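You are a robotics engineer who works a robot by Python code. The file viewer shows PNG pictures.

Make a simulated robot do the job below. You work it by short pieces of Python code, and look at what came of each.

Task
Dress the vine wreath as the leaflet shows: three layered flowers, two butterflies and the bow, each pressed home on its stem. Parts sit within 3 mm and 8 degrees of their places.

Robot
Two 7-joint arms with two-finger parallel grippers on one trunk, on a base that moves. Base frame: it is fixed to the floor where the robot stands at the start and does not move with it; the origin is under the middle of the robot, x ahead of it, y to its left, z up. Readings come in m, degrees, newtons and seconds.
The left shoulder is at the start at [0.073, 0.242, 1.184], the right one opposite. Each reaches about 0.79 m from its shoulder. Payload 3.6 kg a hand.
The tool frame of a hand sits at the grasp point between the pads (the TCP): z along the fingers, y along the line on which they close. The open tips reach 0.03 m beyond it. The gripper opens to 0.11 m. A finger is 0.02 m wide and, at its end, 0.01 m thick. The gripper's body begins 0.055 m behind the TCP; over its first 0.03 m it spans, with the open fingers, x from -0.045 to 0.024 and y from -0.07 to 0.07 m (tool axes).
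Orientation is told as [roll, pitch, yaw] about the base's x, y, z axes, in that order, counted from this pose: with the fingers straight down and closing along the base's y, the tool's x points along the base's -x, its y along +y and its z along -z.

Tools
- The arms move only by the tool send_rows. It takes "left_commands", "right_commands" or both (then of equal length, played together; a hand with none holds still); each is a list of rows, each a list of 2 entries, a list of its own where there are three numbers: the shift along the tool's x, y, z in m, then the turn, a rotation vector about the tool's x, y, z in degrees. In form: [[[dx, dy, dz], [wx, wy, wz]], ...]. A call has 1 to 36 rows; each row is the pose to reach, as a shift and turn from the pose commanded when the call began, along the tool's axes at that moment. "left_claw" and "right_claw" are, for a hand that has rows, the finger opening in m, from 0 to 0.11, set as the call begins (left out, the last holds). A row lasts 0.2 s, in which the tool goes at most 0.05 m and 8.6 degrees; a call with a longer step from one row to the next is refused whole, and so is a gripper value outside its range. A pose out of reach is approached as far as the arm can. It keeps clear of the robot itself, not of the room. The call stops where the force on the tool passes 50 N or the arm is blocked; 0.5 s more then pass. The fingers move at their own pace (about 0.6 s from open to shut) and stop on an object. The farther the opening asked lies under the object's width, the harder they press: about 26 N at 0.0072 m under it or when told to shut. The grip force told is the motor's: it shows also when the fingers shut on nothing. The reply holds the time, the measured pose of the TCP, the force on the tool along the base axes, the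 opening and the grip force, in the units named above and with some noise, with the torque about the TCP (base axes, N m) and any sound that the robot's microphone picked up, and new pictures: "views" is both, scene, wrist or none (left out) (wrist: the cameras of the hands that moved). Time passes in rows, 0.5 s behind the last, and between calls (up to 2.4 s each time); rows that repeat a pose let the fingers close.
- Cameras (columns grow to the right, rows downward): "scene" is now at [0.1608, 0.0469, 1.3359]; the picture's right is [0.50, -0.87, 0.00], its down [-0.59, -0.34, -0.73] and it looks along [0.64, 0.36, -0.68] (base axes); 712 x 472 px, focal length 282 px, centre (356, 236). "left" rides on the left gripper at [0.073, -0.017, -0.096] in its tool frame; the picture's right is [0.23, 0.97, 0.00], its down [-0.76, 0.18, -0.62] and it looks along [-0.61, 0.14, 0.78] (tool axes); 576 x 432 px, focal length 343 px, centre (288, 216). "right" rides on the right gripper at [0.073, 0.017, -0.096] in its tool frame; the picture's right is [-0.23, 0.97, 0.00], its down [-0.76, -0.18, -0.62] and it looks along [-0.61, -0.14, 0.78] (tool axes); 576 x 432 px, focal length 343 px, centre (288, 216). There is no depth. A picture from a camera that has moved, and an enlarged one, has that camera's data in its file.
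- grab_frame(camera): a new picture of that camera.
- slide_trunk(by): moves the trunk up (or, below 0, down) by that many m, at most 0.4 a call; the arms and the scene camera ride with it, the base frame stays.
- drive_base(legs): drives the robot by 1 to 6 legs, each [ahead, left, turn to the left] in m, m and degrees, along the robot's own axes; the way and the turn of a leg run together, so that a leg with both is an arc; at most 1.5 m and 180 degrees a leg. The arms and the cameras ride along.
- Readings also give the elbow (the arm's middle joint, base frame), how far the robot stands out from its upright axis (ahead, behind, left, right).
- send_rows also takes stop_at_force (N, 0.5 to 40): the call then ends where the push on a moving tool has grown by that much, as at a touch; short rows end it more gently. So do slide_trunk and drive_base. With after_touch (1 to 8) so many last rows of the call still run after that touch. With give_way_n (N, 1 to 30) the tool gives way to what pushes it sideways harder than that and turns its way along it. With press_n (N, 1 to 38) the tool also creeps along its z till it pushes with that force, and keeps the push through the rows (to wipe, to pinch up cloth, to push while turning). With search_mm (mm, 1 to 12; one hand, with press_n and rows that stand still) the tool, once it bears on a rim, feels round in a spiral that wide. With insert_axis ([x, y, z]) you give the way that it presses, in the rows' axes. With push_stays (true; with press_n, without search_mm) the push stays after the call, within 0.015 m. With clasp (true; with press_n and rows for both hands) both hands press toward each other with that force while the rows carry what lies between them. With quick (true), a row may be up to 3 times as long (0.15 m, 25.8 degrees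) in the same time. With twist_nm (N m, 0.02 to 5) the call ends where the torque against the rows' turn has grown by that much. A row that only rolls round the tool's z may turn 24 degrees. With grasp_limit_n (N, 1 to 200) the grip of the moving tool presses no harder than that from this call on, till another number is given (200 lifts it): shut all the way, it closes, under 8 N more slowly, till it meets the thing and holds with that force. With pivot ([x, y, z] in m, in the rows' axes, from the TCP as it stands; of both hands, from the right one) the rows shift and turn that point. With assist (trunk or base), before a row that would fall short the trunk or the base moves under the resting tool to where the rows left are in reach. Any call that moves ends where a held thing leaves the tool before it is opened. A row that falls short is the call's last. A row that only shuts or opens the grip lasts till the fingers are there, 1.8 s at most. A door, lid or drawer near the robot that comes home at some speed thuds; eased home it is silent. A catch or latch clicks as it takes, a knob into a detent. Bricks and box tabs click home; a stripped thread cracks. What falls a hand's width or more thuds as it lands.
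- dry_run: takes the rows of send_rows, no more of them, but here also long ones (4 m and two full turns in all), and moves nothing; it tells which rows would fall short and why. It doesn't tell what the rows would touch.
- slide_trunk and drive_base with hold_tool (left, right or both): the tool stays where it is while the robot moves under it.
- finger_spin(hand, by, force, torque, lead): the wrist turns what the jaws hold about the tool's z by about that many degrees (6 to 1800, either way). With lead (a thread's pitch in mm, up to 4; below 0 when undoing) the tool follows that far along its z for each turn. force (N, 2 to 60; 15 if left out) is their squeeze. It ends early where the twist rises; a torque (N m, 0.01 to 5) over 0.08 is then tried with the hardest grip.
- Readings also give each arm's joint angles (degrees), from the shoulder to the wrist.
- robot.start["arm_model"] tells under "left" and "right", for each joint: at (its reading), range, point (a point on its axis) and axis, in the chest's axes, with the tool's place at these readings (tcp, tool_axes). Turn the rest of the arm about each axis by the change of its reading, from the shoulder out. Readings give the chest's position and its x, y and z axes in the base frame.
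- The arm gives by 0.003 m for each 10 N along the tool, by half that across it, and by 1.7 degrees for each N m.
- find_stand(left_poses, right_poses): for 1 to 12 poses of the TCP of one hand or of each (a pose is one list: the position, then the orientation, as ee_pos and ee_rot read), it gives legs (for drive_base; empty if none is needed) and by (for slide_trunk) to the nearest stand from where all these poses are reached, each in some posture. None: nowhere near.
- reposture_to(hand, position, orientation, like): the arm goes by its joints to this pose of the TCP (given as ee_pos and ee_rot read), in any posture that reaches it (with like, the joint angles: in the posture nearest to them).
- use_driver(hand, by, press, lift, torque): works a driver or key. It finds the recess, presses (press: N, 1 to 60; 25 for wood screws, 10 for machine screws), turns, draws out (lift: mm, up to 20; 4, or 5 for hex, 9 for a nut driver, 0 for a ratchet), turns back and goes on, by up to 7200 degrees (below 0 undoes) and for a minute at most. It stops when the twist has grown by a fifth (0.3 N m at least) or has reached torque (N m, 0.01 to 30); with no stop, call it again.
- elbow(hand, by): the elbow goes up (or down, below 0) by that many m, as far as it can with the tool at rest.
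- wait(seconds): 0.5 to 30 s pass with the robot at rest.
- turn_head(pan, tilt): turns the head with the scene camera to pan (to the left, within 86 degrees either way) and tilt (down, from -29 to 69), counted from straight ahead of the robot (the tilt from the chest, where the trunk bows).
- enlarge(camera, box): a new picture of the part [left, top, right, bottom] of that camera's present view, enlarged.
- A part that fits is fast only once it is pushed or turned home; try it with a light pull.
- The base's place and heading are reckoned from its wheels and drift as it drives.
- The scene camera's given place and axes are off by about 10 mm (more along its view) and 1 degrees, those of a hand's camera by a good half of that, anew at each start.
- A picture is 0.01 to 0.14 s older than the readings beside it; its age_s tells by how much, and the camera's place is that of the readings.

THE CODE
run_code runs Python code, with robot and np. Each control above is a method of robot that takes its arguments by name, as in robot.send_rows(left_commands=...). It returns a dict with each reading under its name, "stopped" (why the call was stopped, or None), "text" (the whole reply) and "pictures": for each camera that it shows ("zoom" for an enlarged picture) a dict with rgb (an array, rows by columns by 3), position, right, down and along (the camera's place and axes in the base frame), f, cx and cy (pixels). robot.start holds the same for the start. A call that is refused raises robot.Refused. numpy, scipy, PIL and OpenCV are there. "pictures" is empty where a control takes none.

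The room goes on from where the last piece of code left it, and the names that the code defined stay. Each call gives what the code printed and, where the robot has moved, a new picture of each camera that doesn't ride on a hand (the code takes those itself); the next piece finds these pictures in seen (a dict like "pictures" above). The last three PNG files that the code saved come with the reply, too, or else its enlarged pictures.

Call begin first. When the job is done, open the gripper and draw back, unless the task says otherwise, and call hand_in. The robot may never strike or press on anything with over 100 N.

Request:
begin()

```text
The code runs in /workdir/runs/start0.
clock: 0.0
left_ee_pos: [0.3296, 0.4103, 1.1063]
left_ee_rot: [0.0, 0.0, 0.1]
left_contact_force: [0.0, -0.1, -0.4]
left_moment: [-0.02, -0.04, -0.02]
left_grip_width: 0.11
left_finger_force: 0.0
left_joint angles: [43.9, 89.1, -11.2, 125.5, 159.5, -142.1, 93.9]
left_elbow: [0.1002, 0.5531, 1.1935]
right_ee_pos: [0.2816, 0.0437, 1.1144]
right_ee_rot: [0.0, -0.1, 0.0]
right_contact_force: [0.3, -0.1, 0.0]
right_moment: [0.02, 0.02, -0.01]
right_grip_width: 0.1103
right_finger_force: 0.1
right_joint angles: [121.6, 3.9, -84.4, 114.4, -99.2, 105.0, -102.1]
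right_elbow: [0.3619, -0.2348, 1.3106]
trunk travel left (down, up): [-0.3, 0.463]
robot x, y, heading: [-0.001, -0.0012, -0.3]
stands out: [0.434, 0.277, 0.62, 0.303]
chest position: [0.0531, 0.0004, 1.187]
chest axes: [[0.989, 0.0, -0.1479], [0.0, 1.0, -0.0002], [0.1479, 0.0002, 0.989]]
head pan, tilt: [29.7, 42.8]
at 0 s; pictures: scene
```

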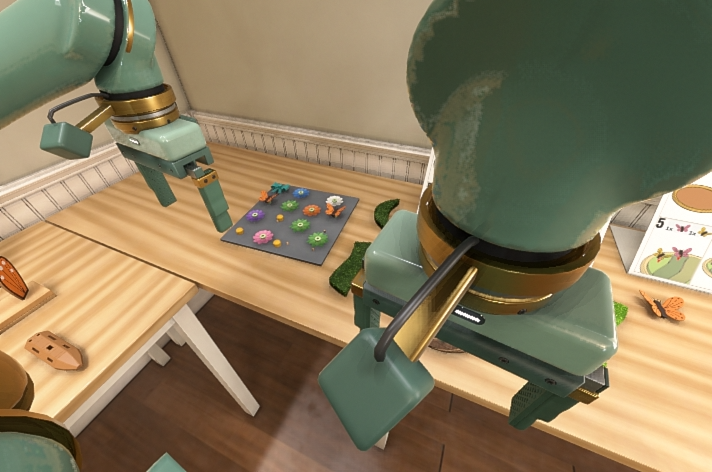

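```python
import pprint
from PIL import Image
print(robot.start.keys())
pprint.pprint({k:v for k,v in robot.start.items() if k not in ('pictures','text')})
def save(p,name):
    Image.fromarray(p['rgb']).save(name)
for c in ['left','right']:
    r=robot.grab_frame(camera=c)
    p=r['pictures'][c]
    save(p,c+'.png')
    print({k:v for k,v in p.items() if k!='rgb'})
```

```text
dict_keys(['stopped', 'text', 'clock', 'left_ee_pos', 'left_ee_rot', 'left_contact_force', 'left_moment', 'left_grip_width', 'left_finger_force', 'left_joint angles', 'left_elbow', 'right_ee_pos', 'right_ee_rot', 'right_contact_force', 'right_moment', 'right_grip_width', 'right_finger_force', 'right_joint angles', 'right_elbow', 'trunk travel left (down, up)', 'robot x, y, heading', 'stands out', 'chest position', 'chest axes', 'head pan, tilt', 'pictures', 'arm_model'])
{'arm_model': {'left': {'at': [43.89,
                               89.06,
                               -11.2,
                               125.46,
                               159.5,
                               -142.1,
                               93.88],
                        'axis': [[0.0, -1.0, -0.0002],
                                 [0.7203, -0.0001, 0.6936],
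                                 [-0.0114, -0.9999, 0.0116],
                                 [0.5405, -0.0159, -0.8412],
                                 [-0.6787, 0.5827, -0.447],
                                 [-0.9286, 0.058, 0.3665],
                                 [-0.1484, -0.0002, 0.9889]],
                        'point': [[0.0195, 0.1734, 0.0002],
                                  [0.0195, 0.2414, 0.0003],
                                  [0.0205, 0.335, -0.0008],
                                  [0.0475, 0.5533, 0.0124],
                                  [0.1246, 0.5233, 0.0625],
                                  [0.2575, 0.4092, 0.15],
                                  [0.2656, 0.4092, 0.0956]],
                        'range': [[-66.0, 170.0],
                                  [-23.0, 147.0],
                                  [-147.0, 147.0],
                                  [2.0, 144.0],
                                  [-164.0, 164.0],
                                  [-164.0, 164.0],
                                  [-172.0, 172.0]],
                        'slides': [False,
                                   False,
                                   False,
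                                   False,
                                   False,
                                   False,
                                   False],
                        'tcp': [0.2857, 0.4092, -0.0379],
                        'tool_axes': [[-0.9889, -0.0006, -0.1484],
                                      [-0.0006, 1.0, 0.0001],
                                      [0.1484, 0.0002, -0.9889]]},
               'right': {'at': [121.62,
                                3.88,
                                -84.36,
                                114.44,
                                -99.16,
                                105.02,
                                -102.05],
                         'axis': [[0.0, -1.0, -0.0002],
                                  [0.5247, 0.0002, -0.8513],
                                  [0.8493, -0.0678, 0.5235],
                                  [-0.5278, -0.0983, 0.8437],
                                  [-0.3461, 0.9319, -0.1079],
                                  [-0.7635, 0.1813, -0.6199],
                                  [0.1479, 0.0003, -0.989]],
                         'point': [[0.0195, -0.1739, 0.0002],
                                   [0.0195, -0.242, 0.0001],
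                                   [0.099, -0.2483, 0.0491],
                                   [0.2846, -0.2342, 0.1669],
                                   [0.2753, -0.1381, 0.1723],
                                   [0.2076, 0.0444, 0.1512],
                                   [0.2157, 0.0444, 0.0968]],
                         'range': [[-66.0, 170.0],
                                   [-23.0, 147.0],
                                   [-147.0, 147.0],
                                   [2.0, 144.0],
                                   [-164.0, 164.0],
                                   [-164.0, 164.0],
                                   [-172.0, 172.0]],
                         'slides': [False,
                                    False,
                                    False,
                                    False,
                                    False,
                                    False,
                                    False],
                         'tcp': [0.2357, 0.0445, -0.0367],
                         'tool_axes': [[-0.989, 0.0004, -0.1479],
                                       [0.0004, 1.0, 0.0004],
                                       [0.1479, 0.0003, -0.989]]}},
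 'chest axes': [[0.989, 0.0, -0.1479],
                [0.0, 1.0, -0.0002],
                [0.1479, 0.0002, 0.989]],
 'chest position': [0.0531, 0.0004, 1.187],
 'clock': 0.0,
 'head pan, tilt': [29.7, 42.8],
 'left_contact_force': [0.0, -0.1, -0.4],
 'left_ee_pos': [0.3296, 0.4103, 1.1063],
 'left_ee_rot': [0.0, 0.0, 0.1],
 'left_elbow': [0.1002, 0.5531, 1.1935],
 'left_finger_force': 0.0,
 'left_grip_width': 0.11,
 'left_joint angles': [43.9, 89.1, -11.2, 125.5, 159.5, -142.1, 93.9],
 'left_moment': [-0.02, -0.04, -0.02],
 'right_contact_force': [0.3, -0.1, 0.0],
 'right_ee_pos': [0.2816, 0.0437, 1.1144],
 'right_ee_rot': [0.0, -0.1, 0.0],
 'right_elbow': [0.3619, -0.2348, 1.3106],
 'right_finger_force': 0.1,
 'right_grip_width': 0.1103,
 'right_joint angles': [121.6, 3.9, -84.4, 114.4, -99.2, 105.0, -102.1],
 'right_moment': [0.02, 0.02, -0.01],
 'robot x, y, heading': [-0.001, -0.0012, -0.3],
 'stands out': [0.434, 0.277, 0.62, 0.303],
 'stopped': None,
 'trunk travel left (down, up)': [-0.3, 0.463]}
{'position': array([0.2579, 0.3926, 1.2011]), 'right': array([-2.273e-01,  9.738e-01,  1.000e-04]), 'down': array([0.762 , 0.1778, 0.6227]), 'along': array([ 0.6063,  0.1416, -0.7825]), 'f': 343.4, 'cx': 288.0, 'cy': 216.0, 'age_s': 0.094}
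{'position': array([0.2095, 0.0627, 1.2104]), 'right': array([ 2.272e-01,  9.738e-01, -7.000e-04]), 'down': array([ 0.762 , -0.1773,  0.6229]), 'along': array([ 0.6064, -0.1421, -0.7823]), 'f': 343.4, 'cx': 288.0, 'cy': 216.0, 'age_s': 0.127}
at 0 s; pictures: left.png, right.png
```

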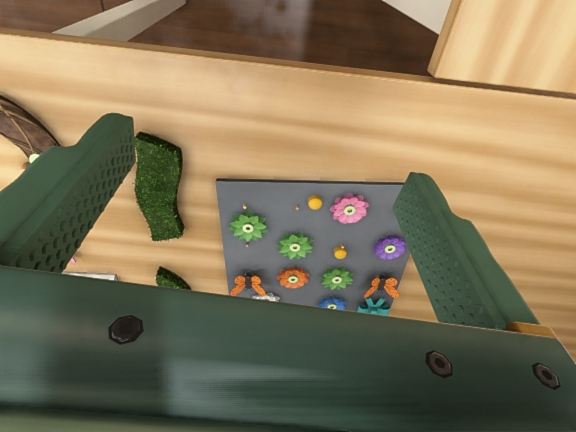

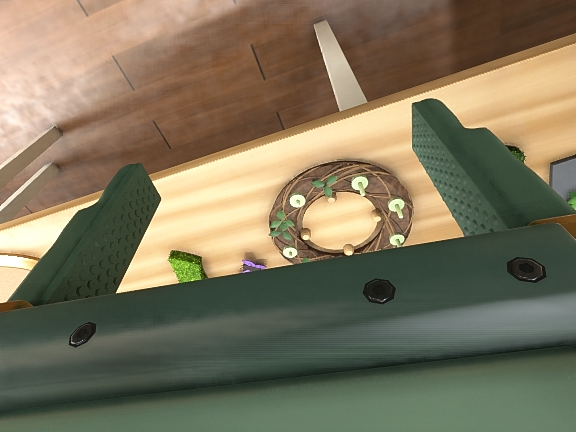

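```python
from scipy.spatial.transform import Rotation as Rot, Slerp
import cv2, time
R0=np.diag([-1.,1,-1])
def rpy2R(rpy): return Rot.from_euler('xyz',rpy,degrees=True).as_matrix()@R0
def R2rpy(R): return Rot.from_matrix(R@R0).as_euler('xyz',degrees=True)
S={'last':robot.start}
def upd(r):
    if 'left_ee_pos' in r: S['last']=r
    return r
def pose(h):
    r=S['last']; return np.array(r[h+'_ee_pos']),rpy2R(r[h+'_ee_rot'])
def rows_to(p0,Rc,p1,R1,step=0.04,astep=7.5,minrows=1):
    d=Rc.T@(np.array(p1)-p0); w=Rot.from_matrix(Rc.T@R1).as_rotvec(degrees=True)
    n=max(minrows,int(np.ceil(np.linalg.norm(d)/step)),int(np.ceil(np.linalg.norm(w)/astep)))
    return [[(d*(i+1)/n).tolist(),(w*(i+1)/n).tolist()] for i in range(n)]
def brief(r,h):
    print(h,'pos',r[h+'_ee_pos'],'rot',r[h+'_ee_rot'],'F',r[h+'_contact_force'],'M',r[h+'_moment'],'w',r[h+'_grip_width'],'ff',r[h+'_finger_force'],'stopped',r['stopped'],'t',r['clock'])
def move(h,p=None,rpy=None,R=None,claw=None,step=0.04,astep=7.5,hold=0,minrows=1,quiet=False,**kw):
    p0,Rc=pose(h)
    if p is None: p=p0
    if R is None: R=Rc if rpy is None else rpy2R(rpy)
    rows=rows_to(p0,Rc,p,R,step,astep,minrows)
    rows+= [rows[-1]]*hold
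    a={h+'_commands':rows}
    if claw is not None: a[h+'_claw']=claw
    r=upd(robot.send_rows(**a,**kw))
    if not quiet: brief(r,h)
    return r
def grab(c,name=None):
    r=robot.grab_frame(camera=c); upd(r)
    p=r['pictures'][c]
    if name: save(p,name)
    return p
def zoom(c,box,name=None):
    r=robot.enlarge(camera=c,box=list(map(int,box))); upd(r)
    p=r['pictures']['zoom']
    if name: save(p,name)
    return p
def ray(p,u,v):
    d=np.array(p['along'])+np.array(p['right'])*(u-p['cx'])/p['f']+np.array(p['down'])*(v-p['cy'])/p['f']
    return np.array(p['position']),d/np.linalg.norm(d)
def onz(p,u,v,z):
    o,d=ray(p,u,v); return o+d*(z-o[2])/d[2]
def proj(p,X):
    d=np.array(X)-np.array(p['position']); z=d@np.array(p['along'])
    return np.array([p['cx']+p['f']*(d@np.array(p['right']))/z,p['cy']+p['f']*(d@np.array(p['down']))/z])
def tri(obs):
    A=np.zeros((3,3));b=np.zeros(3)
    for p,u,v in obs:
        o,d=ray(p,u,v);M=np.eye(3)-np.outer(d,d);A+=M;b+=M@o
    X=np.linalg.solve(A,b)
    return X,[np.round(proj(p,X)-[u,v],1) for p,u,v in obs]
np.set_printoptions(precision=4,suppress=True)
r=move('right',[0.28,-0.30,1.12],[0,0,0])
print(r['text'])
r=upd(robot.turn_head(pan=0,tilt=40))
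print(r['text'])
```

```text
right pos [0.28, -0.3008, 1.1192] rot [0.1, 0.0, 0.0] F [-0.4, 0.1, 0.2] M [0.03, -0.01, -0.02] w 0.1103 ff 0.1 stopped None t 2.5
clock: 2.5
left_ee_pos: [0.3294, 0.4099, 1.1067]
left_ee_rot: [0.0, 0.0, 0.1]
left_contact_force: [0.0, 0.3, 0.0]
left_moment: [-0.02, 0.01, 0.03]
left_grip_width: 0.11
left_finger_force: 0.1
left_joint angles: [44.0, 88.9, -11.2, 125.4, 159.8, -142.5, 94.3]
left_elbow: [0.1008, 0.5526, 1.1908]
right_ee_pos: [0.28, -0.3008, 1.1192]
right_ee_rot: [0.1, 0.0, 0.0]
right_contact_force: [-0.4, 0.1, 0.2]
right_moment: [0.03, -0.01, -0.02]
right_grip_width: 0.1103
right_finger_force: 0.1
right_joint angles: [131.5, 79.7, -91.7, 142.6, -108.4, 130.1, -160.8]
right_elbow: [0.1409, -0.5433, 1.2298]
right joints allow a turn about the tool's z of: [330.0, -10.0]
trunk travel left (down, up): [-0.3, 0.463]
robot x, y, heading: [-0.001, -0.0012, -0.3]
stands out: [0.382, 0.277, 0.619, 0.607]
chest position: [0.0529, 0.0001, 1.187]
chest axes: [[0.989, 0.0, -0.1478], [0.0, 1.0, 0.0], [0.1478, 0.0, 0.989]]
head pan, tilt: [29.7, 42.8]
clock: 3.9
left_ee_pos: [0.3295, 0.41, 1.1066]
left_ee_rot: [0.0, 0.0, 0.1]
left_contact_force: [-0.3, 0.4, -0.4]
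left_moment: [-0.02, -0.04, 0.0]
left_grip_width: 0.11
left_finger_force: 0.0
left_joint angles: [44.0, 88.9, -11.2, 125.4, 159.8, -142.5, 94.3]
left_elbow: [0.1008, 0.5526, 1.1908]
right_ee_pos: [0.2802, -0.3007, 1.1192]
right_ee_rot: [0.0, -0.1, 0.0]
right_contact_force: [0.8, -0.6, 0.1]
right_moment: [-0.01, 0.01, 0.01]
right_grip_width: 0.1103
right_finger_force: 0.1
right_joint angles: [131.5, 79.6, -91.7, 142.6, -108.5, 130.1, -160.8]
right_elbow: [0.1409, -0.5433, 1.2298]
trunk travel left (down, up): [-0.3, 0.463]
robot x, y, heading: [-0.001, -0.0012, -0.3]
stands out: [0.382, 0.277, 0.619, 0.606]
chest position: [0.053, 0.0001, 1.187]
chest axes: [[0.989, 0.0, -0.1479], [0.0, 1.0, 0.0], [0.1479, 0.0, 0.989]]
head pan, tilt: [0.0, 39.9]
at 4 s; pictures: scene
```

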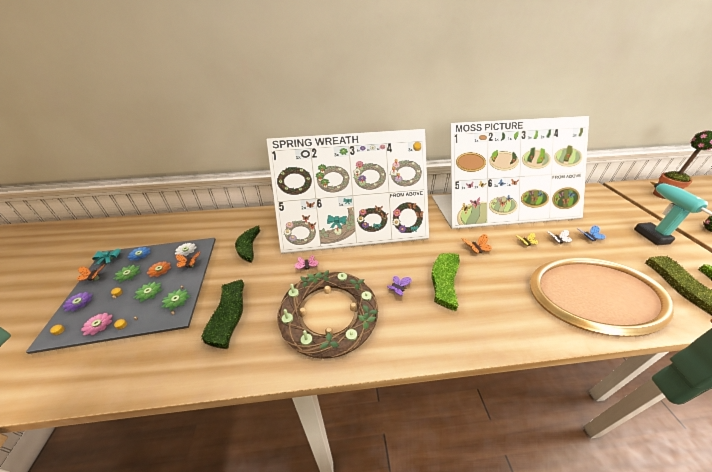

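```python
sc0=grab('scene')
p=zoom('scene',[260,120,440,260],'z1.png')
print(p['rgb'].shape,{k:v for k,v in p.items() if k!='rgb'})
z_w=zoom('scene',[260,250,420,365],'z2.png')
z_t=zoom('scene',[20,225,230,365],'z3.png')
```

```text
(472, 712, 3) {'position': array([ 0.1756, -0.    ,  1.3407]), 'right': array([-0.0008, -1.    ,  0.    ]), 'down': array([-0.6418,  0.0005, -0.7668]), 'along': array([ 0.7668, -0.0007, -0.6418]), 'f': 951.2, 'cx': 376.2, 'cy': 391.1, 'age_s': 0.122}
at 4 s; pictures: z1.png, z2.png, z3.png
```

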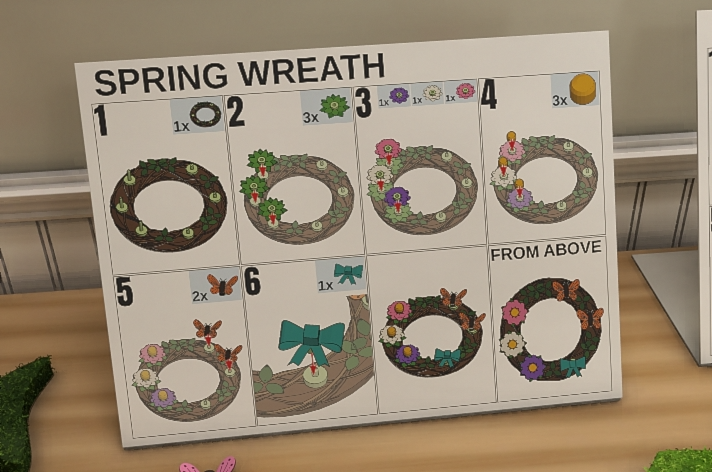

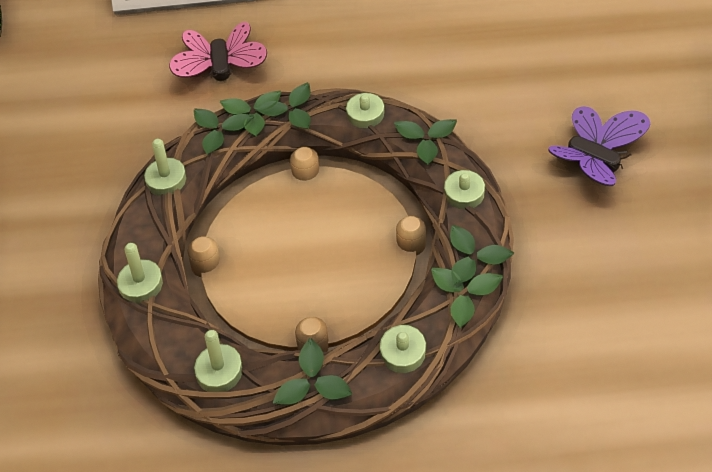

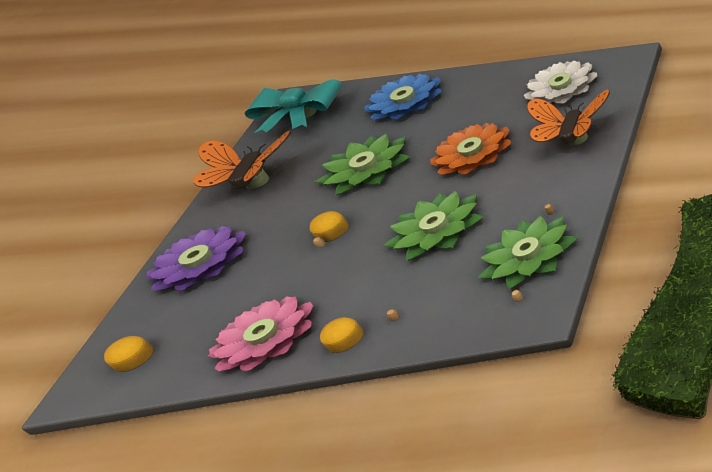

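```python
zoom('scene',[265,140,355,200],'z1.png')
zoom('scene',[345,135,435,195],'z2.png')
zoom('scene',[350,188,435,245],'z3.png')
```

```text
at 4 s; pictures: z1.png, z2.png, z3.png
```

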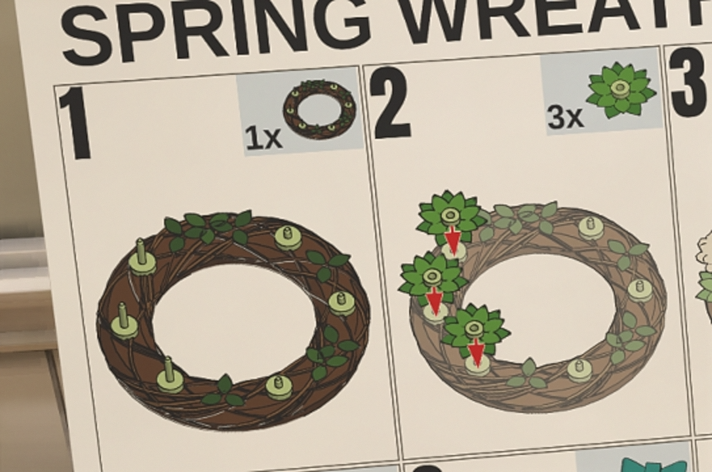

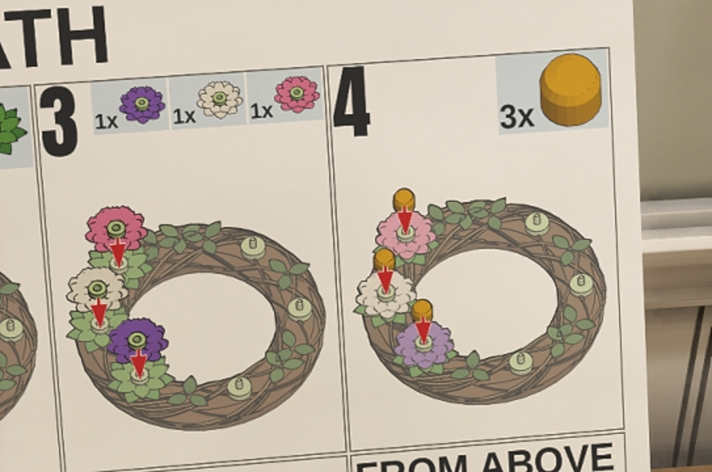

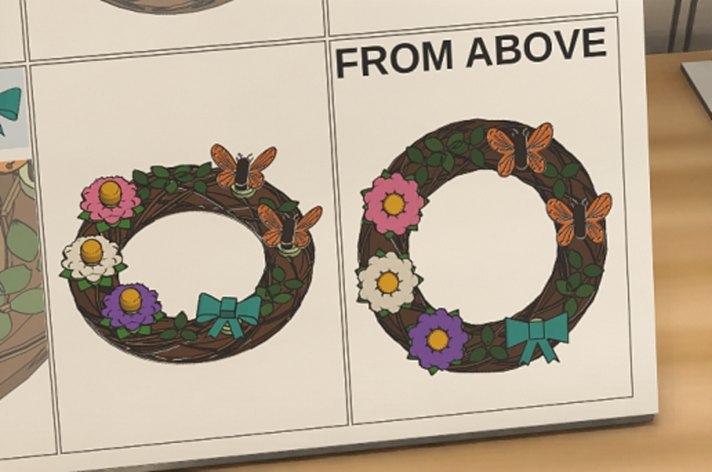

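```python
zoom('scene',[272,192,362,252],'z1.png')
zoom('scene',[380,194,434,240],'z2.png')
```

```text
at 4 s; pictures: z1.png, z2.png
```

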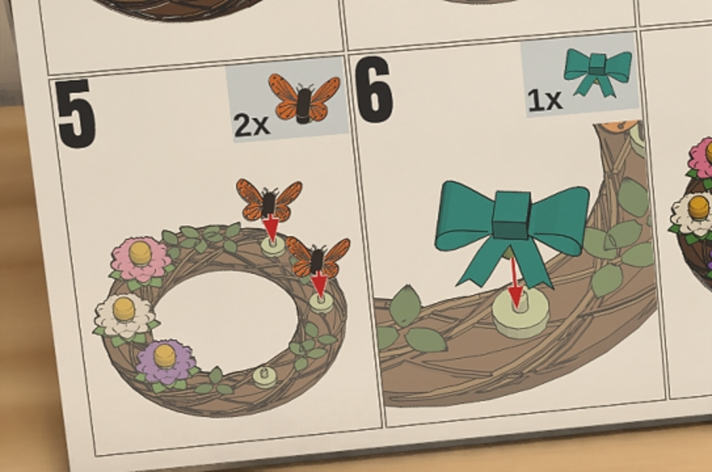

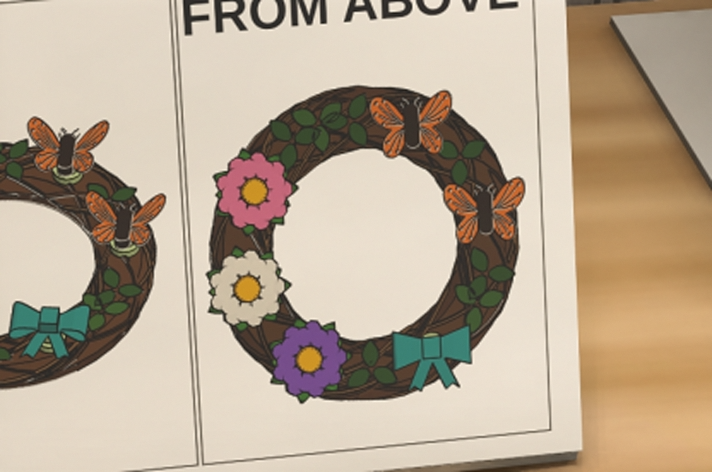

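```python
pl=grab('left','left.png')
print(tri([(z_t,260,329),(pl,349,210)]))
print(tri([(z_t,526,246),(pl,248,227)]))
print(tri([(z_t,570,342),(pl,217,180)]))
print(tri([(z_t,194,254),(pl,390,248)]))
for n,(u,v) in dict(pink=(165,172),white=(139,277),purple=(218,366),b1=(365,108),b2=(464,186),bow=(403,347)).items():
    print(n,onz(z_w,u,v,0.86), onz(z_w,u,v,0.88))
```

```text
(array([0.5116, 0.5369, 0.8306]), [array([ 0.9, -5.9]), array([ 0.4, -2.6])])
(array([0.5779, 0.4087, 0.8251]), [array([ 0. , -4.5]), array([ 0.2, -2.1])])
(array([0.5164, 0.3562, 0.8106]), [array([ 0.8, -7.6]), array([ 0.5, -3.4])])
(array([0.5671, 0.6205, 0.8299]), [array([-0. , -3.7]), array([ 0.1, -1.6])])
pink [0.563  0.1339 0.86  ] [0.5469 0.1283 0.88  ]
white [0.4994 0.1356 0.86  ] [0.486 0.13  0.88 ]
purple [0.453  0.0914 0.86  ] [0.4415 0.0876 0.88  ]
b1 [0.6075 0.0309 0.86  ] [0.5895 0.0296 0.88  ]
b2 [ 0.5538 -0.0222  0.86  ] [ 0.5381 -0.0213  0.88  ]
bow [0.4623 0.0083 0.86  ] [0.4504 0.0079 0.88  ]
at 4 s; pictures: left.png
```

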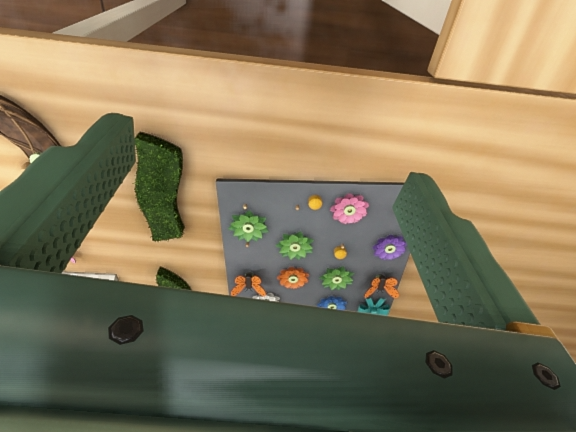

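```python
parts=dict(white=(560,79),bfR=(570,125),bfL=(245,168),bow=(292,98),leaf1=(362,160),leaf2=(432,220),leaf3=(526,246),purple=(194,254),pink=(260,329),c1=(128,351),c2=(341,332),c3=(328,223),orange=(470,146),blue=(402,94))
P0={}
for n,(u,v) in parts.items():
    P0[n]=onz(z_t,u,v,0.83); print(n,P0[n])
for n,(u,v) in dict(pink=(165,172),white=(139,277),purple=(218,366),b1=(365,108),b2=(464,186),bow=(403,347)).items():
    P0['s_'+n]=onz(z_w,u,v,0.845); print(n,P0['s_'+n])
print('edge',[onz(sc0,u,v,0.815) for u,v in [(0,428),(300,394),(600,357)]])
print('leg',onz(sc0,322,470,0.3),onz(sc0,305,397,0.75))
ps=[[*P0[n][:2],0.855,0,0,0] for n in ['white','bow','c1','leaf3','s_b1','s_b2','s_bow','s_purple']]
ps+=[[*P0[n][:2],0.95,0,0,0] for n in ['white','bow','s_b2','s_purple']]
r=robot.find_stand(left_poses=[list(map(float,p)) for p in ps]); print(r['text'])
```

```text
white [0.7343 0.4563 0.83  ]
bfR [0.6829 0.425  0.83  ]
bfL [0.6398 0.6388 0.83  ]
bow [0.7126 0.6545 0.83  ]
leaf1 [0.6475 0.5596 0.83  ]
leaf2 [0.5923 0.4777 0.83  ]
leaf3 [0.5704 0.4031 0.83  ]
purple [0.5641 0.6182 0.83  ]
pink [0.5078 0.5352 0.83  ]
c1 [0.4928 0.6038 0.83  ]
c2 [0.5057 0.4843 0.83  ]
c3 [0.5898 0.5468 0.83  ]
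orange [0.6613 0.4888 0.83  ]
blue [0.717  0.5716 0.83  ]
pink [0.5751 0.1381 0.845 ]
white [0.5096 0.1399 0.845 ]
purple [0.4617 0.0943 0.845 ]
b1 [0.621  0.0319 0.845 ]
b2 [ 0.5656 -0.0229  0.845 ]
bow [0.4713 0.0085 0.845 ]
edge [array([0.3251, 0.5699, 0.815 ]), array([0.3756, 0.0972, 0.815 ]), array([ 0.4414, -0.4687,  0.815 ])]
leg [0.3666 0.0979 0.3   ] [0.3949 0.0987 0.75  ]
legs: [[0.15, 0.225, 0.0], [0.0, 0.0, -30.0]]
by: 0.0
at 4 s; pictures: scene
```

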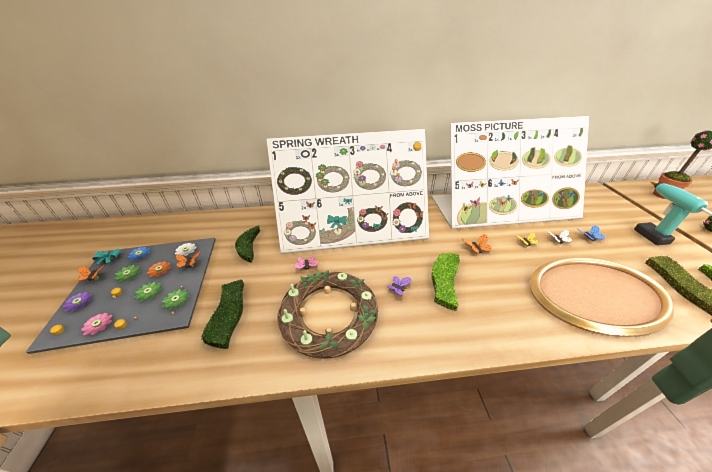

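```python
r=upd(robot.turn_head(pan=20,tilt=69)); save(r['pictures']['scene'],'z1.png'); scd=r['pictures']['scene']
def dry(h,p,rpy):
    p0,Rc=pose(h)
    d=Rc.T@(np.array(p)-p0); w=Rot.from_matrix(Rc.T@rpy2R(rpy)).as_rotvec(degrees=True)
    return robot.dry_run(**{h+'_commands':[[d.tolist(),w.tolist()]]})['text']
for n in ['white','bow','bfL','bfR','leaf1','purple','s_b1','s_b2','s_bow','s_pink']:
    print(n,dry('left',[*P0[n][:2],0.85],[0,0,0]))
```

```text
white left hand would fall short: row 1 (row 1: the arm is stretched; short by 0.119 m and 0.0 degrees; no clear posture reaches the last pose from here; it does with the base 0.1 m ahead and 0.0 to the left and the trunk moved by -0.15; with assist the robot looks for a place from which the rows are in reach)
bow left hand would fall short: row 1 (row 1: the arm is stretched; short by 0.185 m and 0.0 degrees; no clear posture reaches the last pose from here; it does with the base 0.141 m ahead and 0.141 to the left and the trunk moved by -0.15; with assist the robot looks for a place from which the rows are in reach)
bfL left hand would fall short: row 1 (row 1: the arm is stretched; short by 0.115 m and 0.0 degrees; no clear posture reaches the last pose from here; it does with the base 0.071 m ahead and 0.071 to the left and the trunk moved by -0.15; with assist the robot looks for a place from which the rows are in reach)
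bfR left hand would fall short: row 1 (row 1: the arm is stretched; short by 0.058 m and 0.0 degrees; the last pose is in reach with the trunk moved by -0.1 m; with assist the robot looks for a place from which the rows are in reach)
leaf1 left hand would fall short: row 1 (row 1: the arm is stretched; short by 0.077 m and 0.0 degrees; the last pose is in reach with the trunk moved by -0.2 m; with assist the robot looks for a place from which the rows are in reach)
purple left hand would fall short: row 1 (row 1: the arm is stretched; short by 0.038 m and 0.0 degrees; the last pose is in reach with the trunk moved by -0.2 m; with assist the robot looks for a place from which the rows are in reach)
s_b1 left hand would fall short: row 1 (row 1: the arm is stretched; short by 0.003 m and 0.0 degrees; the last pose is in reach with the trunk moved by -0.1 m; with assist the robot looks for a place from which the rows are in reach)
s_b2 every row is in reach
s_bow every row is in reach
s_pink every row is in reach
at 5 s; pictures: scene, z1.png
```

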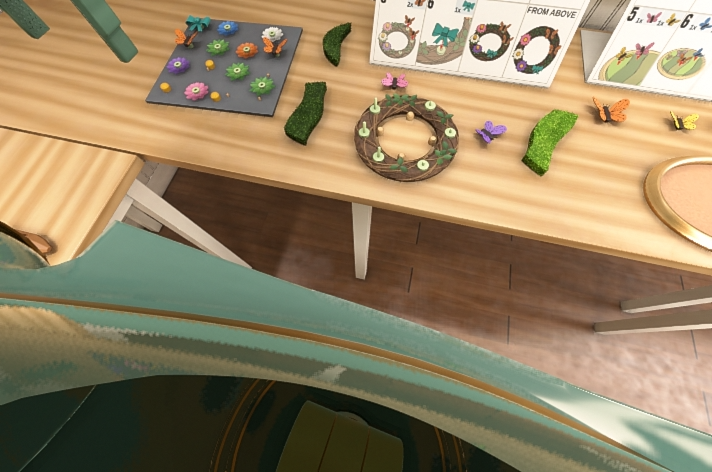

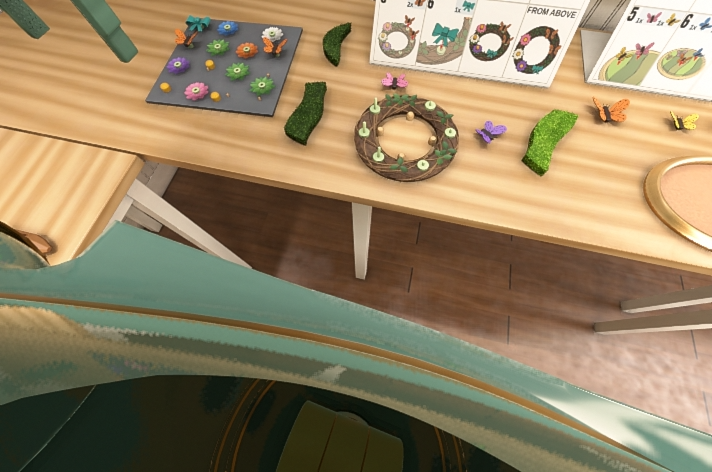

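```python
print('leg foot',onz(scd,361,278,0.0))
print('side table corner',onz(scd,140,156,0.815),onz(scd,92,240,0.815))
s=robot.start['pictures']['scene']
print('side leg foot',onz(s,252,414,0.0), 'corner',onz(s,197,287,0.815),onz(s,20,440,0.815))
print('right legs',onz(scd,596,328,0),onz(scd,622,308,0))
r=upd(robot.turn_head(pan=80,tilt=55)); save(r['pictures']['scene'],'z1.png'); scl=r['pictures']['scene']
r=upd(robot.turn_head(pan=-70,tilt=55)); save(r['pictures']['scene'],'z2.png'); scr=r['pictures']['scene']
r=upd(robot.turn_head(pan=25,tilt=45))
```

```text
leg foot [0.4217 0.0999 0.    ]
side table corner [0.3281 0.5673 0.815 ] [0.141  0.5381 0.815 ]
side leg foot [0.2573 0.5982 0.    ] corner [0.3222 0.5552 0.815 ] [-0.0025  0.5441  0.815 ]
right legs [ 0.5646 -0.944   0.    ] [ 0.6941 -1.0494  0.    ]
at 12 s; pictures: scene, z1.png, z2.png
```

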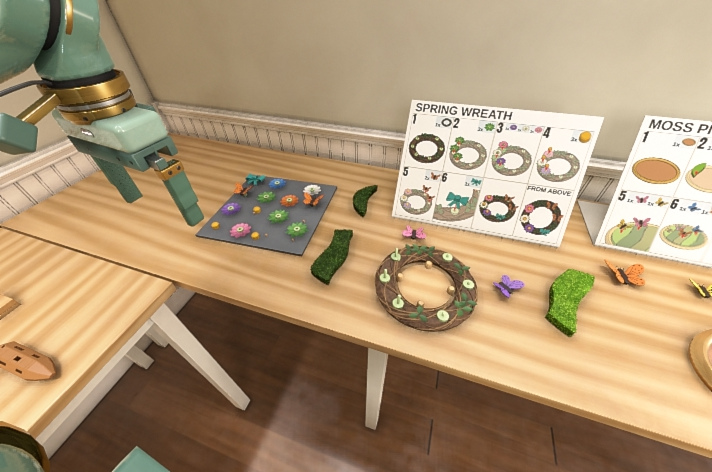

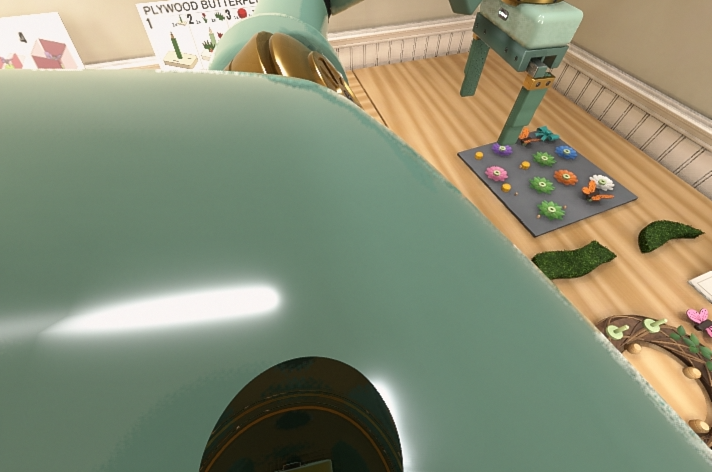

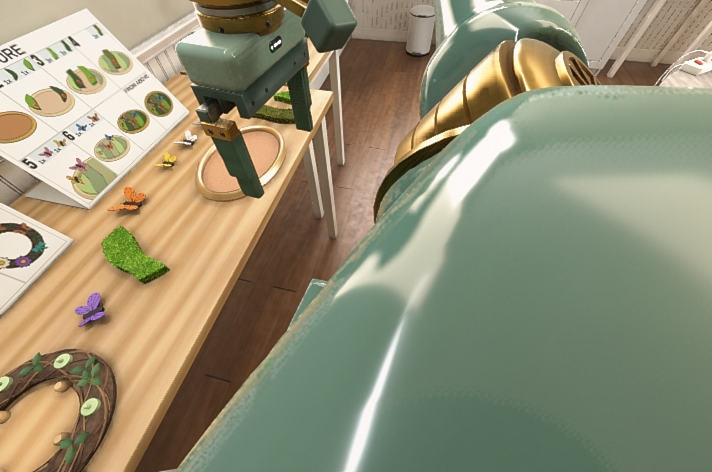

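```python
print(dry('right',[0.25,-0.25,1.10],[0,25,0]))
r=move('right',[0.25,-0.25,1.10],[0,25,0]); print(r['text'])
pr=grab('right','z1.png')
```

```text
every row is in reach
right pos [0.2508, -0.2478, 1.1008] rot [0.0, 25.1, 0.1] F [-0.4, 0.7, 0.1] M [0.01, -0.02, 0.01] w 0.1103 ff 0.0 stopped None t 13.0
clock: 13.0
left_ee_pos: [0.3296, 0.41, 1.1065]
left_ee_rot: [0.0, 0.0, 0.1]
left_contact_force: [-0.4, 0.1, 0.3]
left_moment: [0.01, -0.01, 0.01]
left_grip_width: 0.11
left_finger_force: 0.0
left_joint angles: [44.0, 88.9, -11.2, 125.5, 159.7, -142.4, 94.2]
left_elbow: [0.1008, 0.5526, 1.1908]
right_ee_pos: [0.2508, -0.2478, 1.1008]
right_ee_rot: [0.0, 25.1, 0.1]
right_contact_force: [-0.4, 0.7, 0.1]
right_moment: [0.01, -0.02, 0.01]
right_grip_width: 0.1103
right_finger_force: 0.0
right_joint angles: [120.3, 65.4, -92.8, 137.5, -91.9, 126.9, -148.8]
right_elbow: [0.2193, -0.5127, 1.2416]
right joints allow a turn about the tool's z of: [320.0, -20.0]
trunk travel left (down, up): [-0.3, 0.463]
robot x, y, heading: [-0.001, -0.0012, -0.3]
stands out: [0.384, 0.277, 0.62, 0.574]
chest position: [0.0531, 0.0002, 1.187]
chest axes: [[0.989, -0.0001, -0.148], [0.0001, 1.0, -0.0001], [0.148, 0.0001, 0.989]]
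head pan, tilt: [25.1, 45.0]
at 13 s; pictures: scene, z1.png
```

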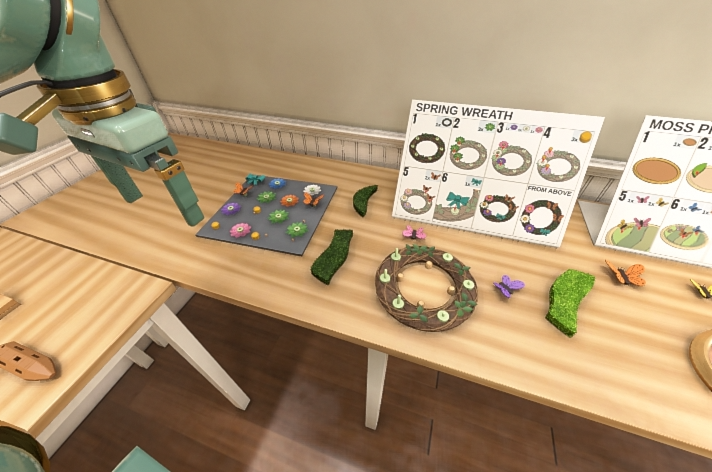

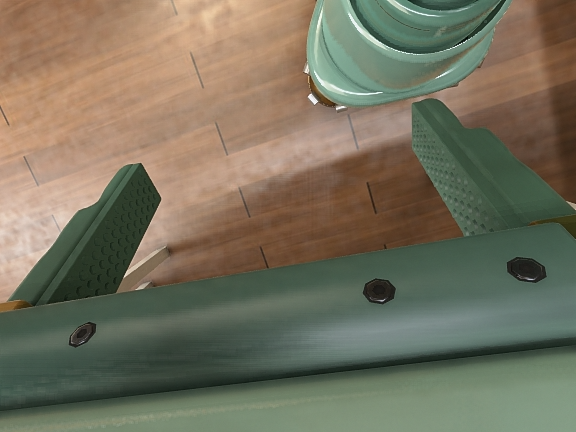

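```python
for uv in [(310,100),(340,110),(380,104),(430,94),(460,82),(483,65),(495,35),(306,70)]:
    print(uv,onz(pr,*uv,0.05),onz(pr,*uv,0.2))
```

```text
(310, 100) [ 0.1244 -0.2525  0.05  ] [ 0.1374 -0.2499  0.2   ]
(340, 110) [ 0.1753 -0.164   0.05  ] [ 0.1817 -0.1727  0.2   ]
(380, 104) [ 0.184  -0.0377  0.05  ] [ 0.1893 -0.0626  0.2   ]
(430, 94) [0.1872 0.116  0.05  ] [0.1921 0.0714 0.2   ]
(460, 82) [0.1716 0.207  0.05  ] [0.1785 0.1507 0.2   ]
(483, 65) [0.1378 0.2767 0.05  ] [0.149  0.2114 0.2   ]
(495, 35) [0.0624 0.3162 0.05  ] [0.0833 0.2459 0.2   ]
(306, 70) [ 0.033  -0.2476  0.05  ] [ 0.0577 -0.2455  0.2   ]
at 13 s; pictures: none, as the robot has not moved
```

```python
r=move('right',[0.25,-0.28,1.12],[0,0,0])
r=upd(robot.drive_base(legs=[[0.12,0.17,0],[0,0,-20]])); print(r['text'])
for n in ['white','bow','bfL','bfR','c2','c1','pink','s_b1','s_b2','s_bow','s_pink','s_purple']:
    print(n,dry('left',[*P0[n][:2],0.84],[0,0,0]))
```

```text
right pos [0.2514, -0.2681, 1.1156] rot [0.2, 9.5, 0.0] F [-0.2, -0.5, 0.8] M [-0.01, -0.01, -0.04] w 0.1103 ff 0.1 stopped None t 13.9
clock: 17.0
left_ee_pos: [0.5727, 0.4343, 1.1064]
left_ee_rot: [0.0, 0.0, -20.7]
left_contact_force: [-0.2, -0.4, -0.1]
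left_moment: [0.0, 0.01, -0.01]
left_grip_width: 0.11
left_finger_force: 0.0
left_joint angles: [44.0, 88.9, -11.2, 125.5, 159.8, -142.4, 94.2]
left_elbow: [0.4109, 0.6518, 1.1905]
right_ee_pos: [0.2597, -0.172, 1.1149]
right_ee_rot: [0.2, 9.7, -20.6]
right_contact_force: [0.2, 0.9, -0.1]
right_moment: [-0.04, 0.01, -0.01]
right_grip_width: 0.1103
right_finger_force: 0.2
right_joint angles: [126.5, 73.0, -88.5, 143.9, -98.1, 127.8, -150.4]
right_elbow: [0.0957, -0.391, 1.2385]
trunk travel left (down, up): [-0.3, 0.463]
robot x, y, heading: [0.1205, 0.1676, -20.8]
stands out: [0.382, 0.324, 0.62, 0.591]
chest position: [0.169, 0.1489, 1.1868]
chest axes: [[0.925, -0.3499, -0.1479], [0.3538, 0.9353, -0.0004], [0.1385, -0.0519, 0.989]]
head pan, tilt: [25.1, 45.0]
white every row is in reach
bow every row is in reach
bfL every row is in reach
bfR every row is in reach
c2 every row is in reach
c1 every row is in reach
pink every row is in reach
s_b1 every row is in reach
s_b2 every row is in reach
s_bow every row is in reach
s_pink every row is in reach
s_purple every row is in reach
at 17 s; pictures: scene
```

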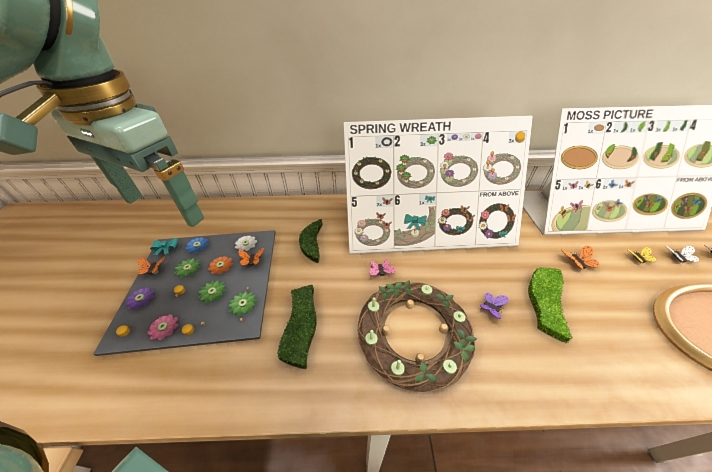

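```python
sc1=seen['scene']
r=move('left',[0.54,0.50,0.96],[0,0,0],hold=2); print(r['left_joint angles'],r['left_elbow'],r['chest position'])
p=grab('left','z1.png')
```

```text
left pos [0.5396, 0.5004, 0.9603] rot [0.0, -0.1, 0.0] F [-0.3, 0.1, 1.3] M [0.0, 0.01, 0.0] w 0.11 ff 0.0 stopped None t 18.6
[52.7, 111.5, -62.3, 131.8, 113.9, -80.3, 67.7] [0.3284, 0.6641, 1.2583] [0.1691, 0.1486, 1.1871]
at 19 s; pictures: scene, z1.png
```

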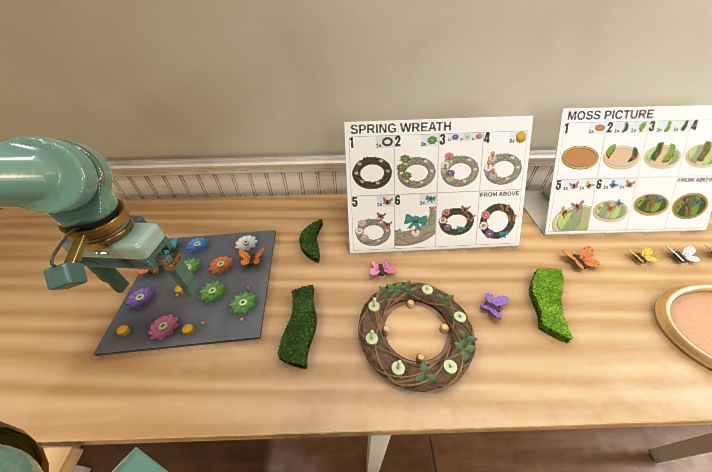

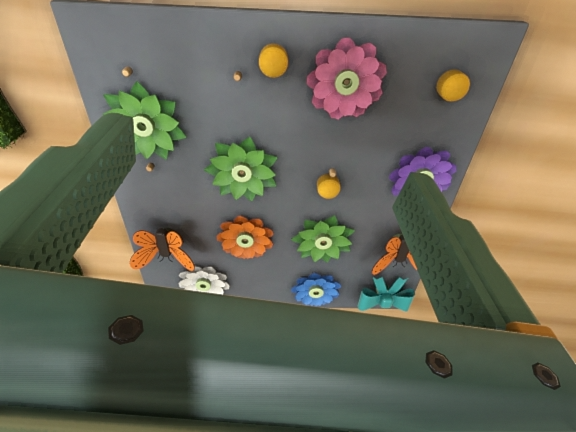

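```python
zoom('left',[190,120,370,255],'z1.png')
zoom('left',[220,25,400,160],'z2.png')
zoom('left',[90,180,250,300],'z3.png')
```

```text
at 19 s; pictures: z1.png, z2.png, z3.png
```

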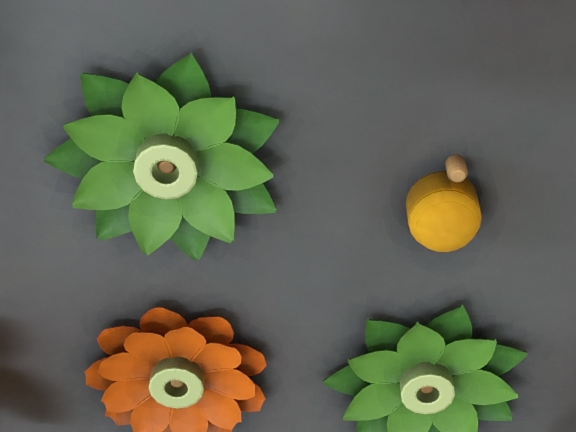

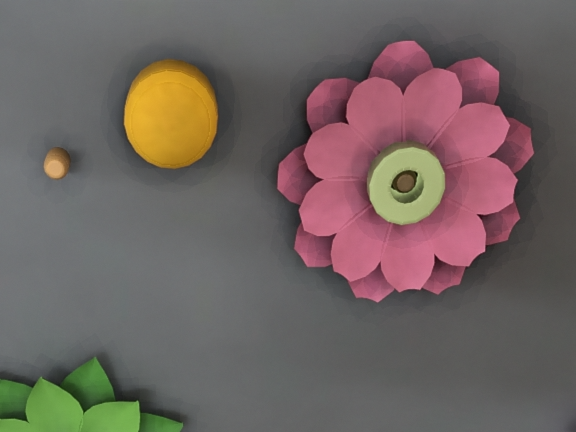

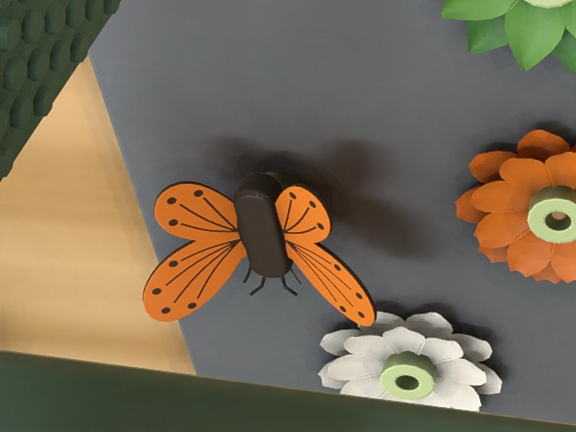

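```python
views=[]
def avgpose(h,n=6):
    ps=[];Rs=[]
    for i in range(n):
        r=robot.grab_frame(camera=h); upd(r)
        if h+'_ee_pos' not in r: break
        ps.append(r[h+'_ee_pos']);Rs.append(rpy2R(r[h+'_ee_rot']))
    return ps,Rs
r=robot.grab_frame(camera='left'); print(r.keys()); print(r['text'])
for i in range(4):
    p=grab('left'); print(p['position'],p['along'],p['right'])
print(pose('left'))
for rpy,pp in [([0,0,45],[0.56,0.50,0.94]),([0,0,-45],[0.56,0.54,0.94]),([0,0,-90],[0.60,0.56,0.94]),([0,0,90],[0.60,0.48,0.94]),([0,20,0],[0.60,0.52,0.92]),([0,-20,0],[0.52,0.52,0.92])]:
    print(rpy,dry('left',pp,rpy))
```

```text
dict_keys(['stopped', 'text', 'taken', 'pictures'])
taken
[0.4667 0.4832 1.056 ] [ 0.6092  0.1422 -0.7801] [-0.2276  0.9738 -0.0003]
[0.4667 0.4832 1.056 ] [ 0.6092  0.1422 -0.7801] [-0.2276  0.9738 -0.0003]
[0.4667 0.4832 1.056 ] [ 0.6092  0.1422 -0.7801] [-0.2276  0.9738 -0.0003]
[0.4667 0.4832 1.056 ] [ 0.6092  0.1422 -0.7801] [-0.2276  0.9738 -0.0003]
(array([0.5396, 0.5004, 0.9603]), array([[-1.    ,  0.    ,  0.0017],
       [ 0.    ,  1.    ,  0.    ],
       [-0.0017,  0.    , -1.    ]]))
[0, 0, 45] every row is in reach
[0, 0, -45] every row is in reach
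[0, 0, -90] every row is in reach
[0, 0, 90] every row is in reach
[0, 20, 0] every row is in reach
[0, -20, 0] every row is in reach
at 19 s; pictures: scene
```

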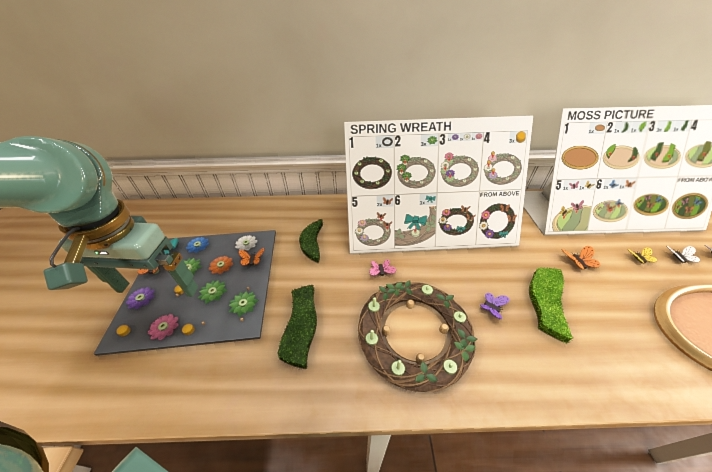

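```python
def camR(p): 
    M=np.array([p['right'],p['down'],p['along']]).T
    return Rot.from_matrix(M).as_matrix()
def snap(h='left',n=3):
    # averaged tool pose + picture
    ps=[];Rs=[];cp=[];cR=[]
    for i in range(n):
        r=upd(robot.wait(seconds=0.5))
        ps.append(r[h+'_ee_pos']);Rs.append(rpy2R(r[h+'_ee_rot']))
        p=grab(h); cp.append(p['position']); cR.append(camR(p))
    v=dict(p=np.mean(ps,0),R=Rot.from_matrix(np.array(Rs)).mean().as_matrix(),cp=np.mean(cp,0),cR=Rot.from_matrix(np.array(cR)).mean().as_matrix(),pic=p,sp=np.std(ps,0),scp=np.std(cp,0),joints=r[h+'_joint angles'])
    return v
def nompic(v):
    p=dict(v['pic']); p['position']=v['cp']; p['right'],p['down'],p['along']=v['cR'].T
    return p
v=snap(n=6); print(v['sp'],v['scp'],v['p'],v['R'].T@(v['cp']-v['p']),v['R'].T@v['cR'])
pn=nompic(v)
H0={n:onz(pn,*uv,0.83) for n,uv in dict(leaf3=(142,126),leaf2=(242,173),leaf1=(323,242),pink=(347,82),orange=(245,241),blue=(316,292),white=(203,285),purple=(427,176)).items()}
print(H0)
def hubzooms(v,H,half=36):
    pn=nompic(v); out={}
    for n,X in H.items():
        u,w=proj(pn,X)
        if 25<u<551 and 25<w<330:
            u0=int(np.clip(u-48,0,576-96)); w0=int(np.clip(w-36,0,432-72))
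            out[n]=zoom('left',[u0,w0,u0+96,w0+72])
    return out
v['z']=hubzooms(v,H0); views=[v]
def sheet(ims,name,cols=4,size=(288,216)):
    rows=(len(ims)+cols-1)//cols
    M=np.zeros((rows*size[1],cols*size[0],3),np.uint8)
    for i,im in enumerate(ims):
        M[(i//cols)*size[1]:(i//cols+1)*size[1],(i%cols)*size[0]:(i%cols+1)*size[0]]=cv2.resize(im,size,interpolation=cv2.INTER_AREA)
    Image.fromarray(M).save(name)
sheet([z['rgb'] for z in v['z'].values()],'z1.png')
print({k:x for k,x in v['z']['leaf2'].items() if k!='rgb'})
```

```text
[0. 0. 0.] [0. 0. 0.] [0.5396 0.5003 0.9604] [ 0.0728 -0.0172 -0.0958] [[ 0.2282 -0.7604 -0.608 ]
 [ 0.9736  0.1781  0.1427]
 [-0.0002 -0.6245  0.781 ]]
{'leaf3': array([0.588 , 0.4069, 0.83  ]), 'leaf2': array([0.6101, 0.4804, 0.83  ]), 'leaf1': array([0.6653, 0.5617, 0.83  ]), 'pink': array([0.5271, 0.5363, 0.83  ]), 'orange': array([0.68  , 0.4933, 0.83  ]), 'blue': array([0.7342, 0.575 , 0.83  ]), 'white': array([0.7493, 0.4612, 0.83  ]), 'purple': array([0.5804, 0.6199, 0.83  ])}
{'position': array([0.4667, 0.4832, 1.0562]), 'right': array([-0.2265,  0.974 ,  0.0002]), 'down': array([0.76  , 0.1766, 0.6255]), 'along': array([ 0.6091,  0.1419, -0.7802]), 'f': 2060.6, 'cx': 564.0, 'cy': 480.0, 'age_s': 0.114}
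at 22 s; pictures: scene, z1.png
```

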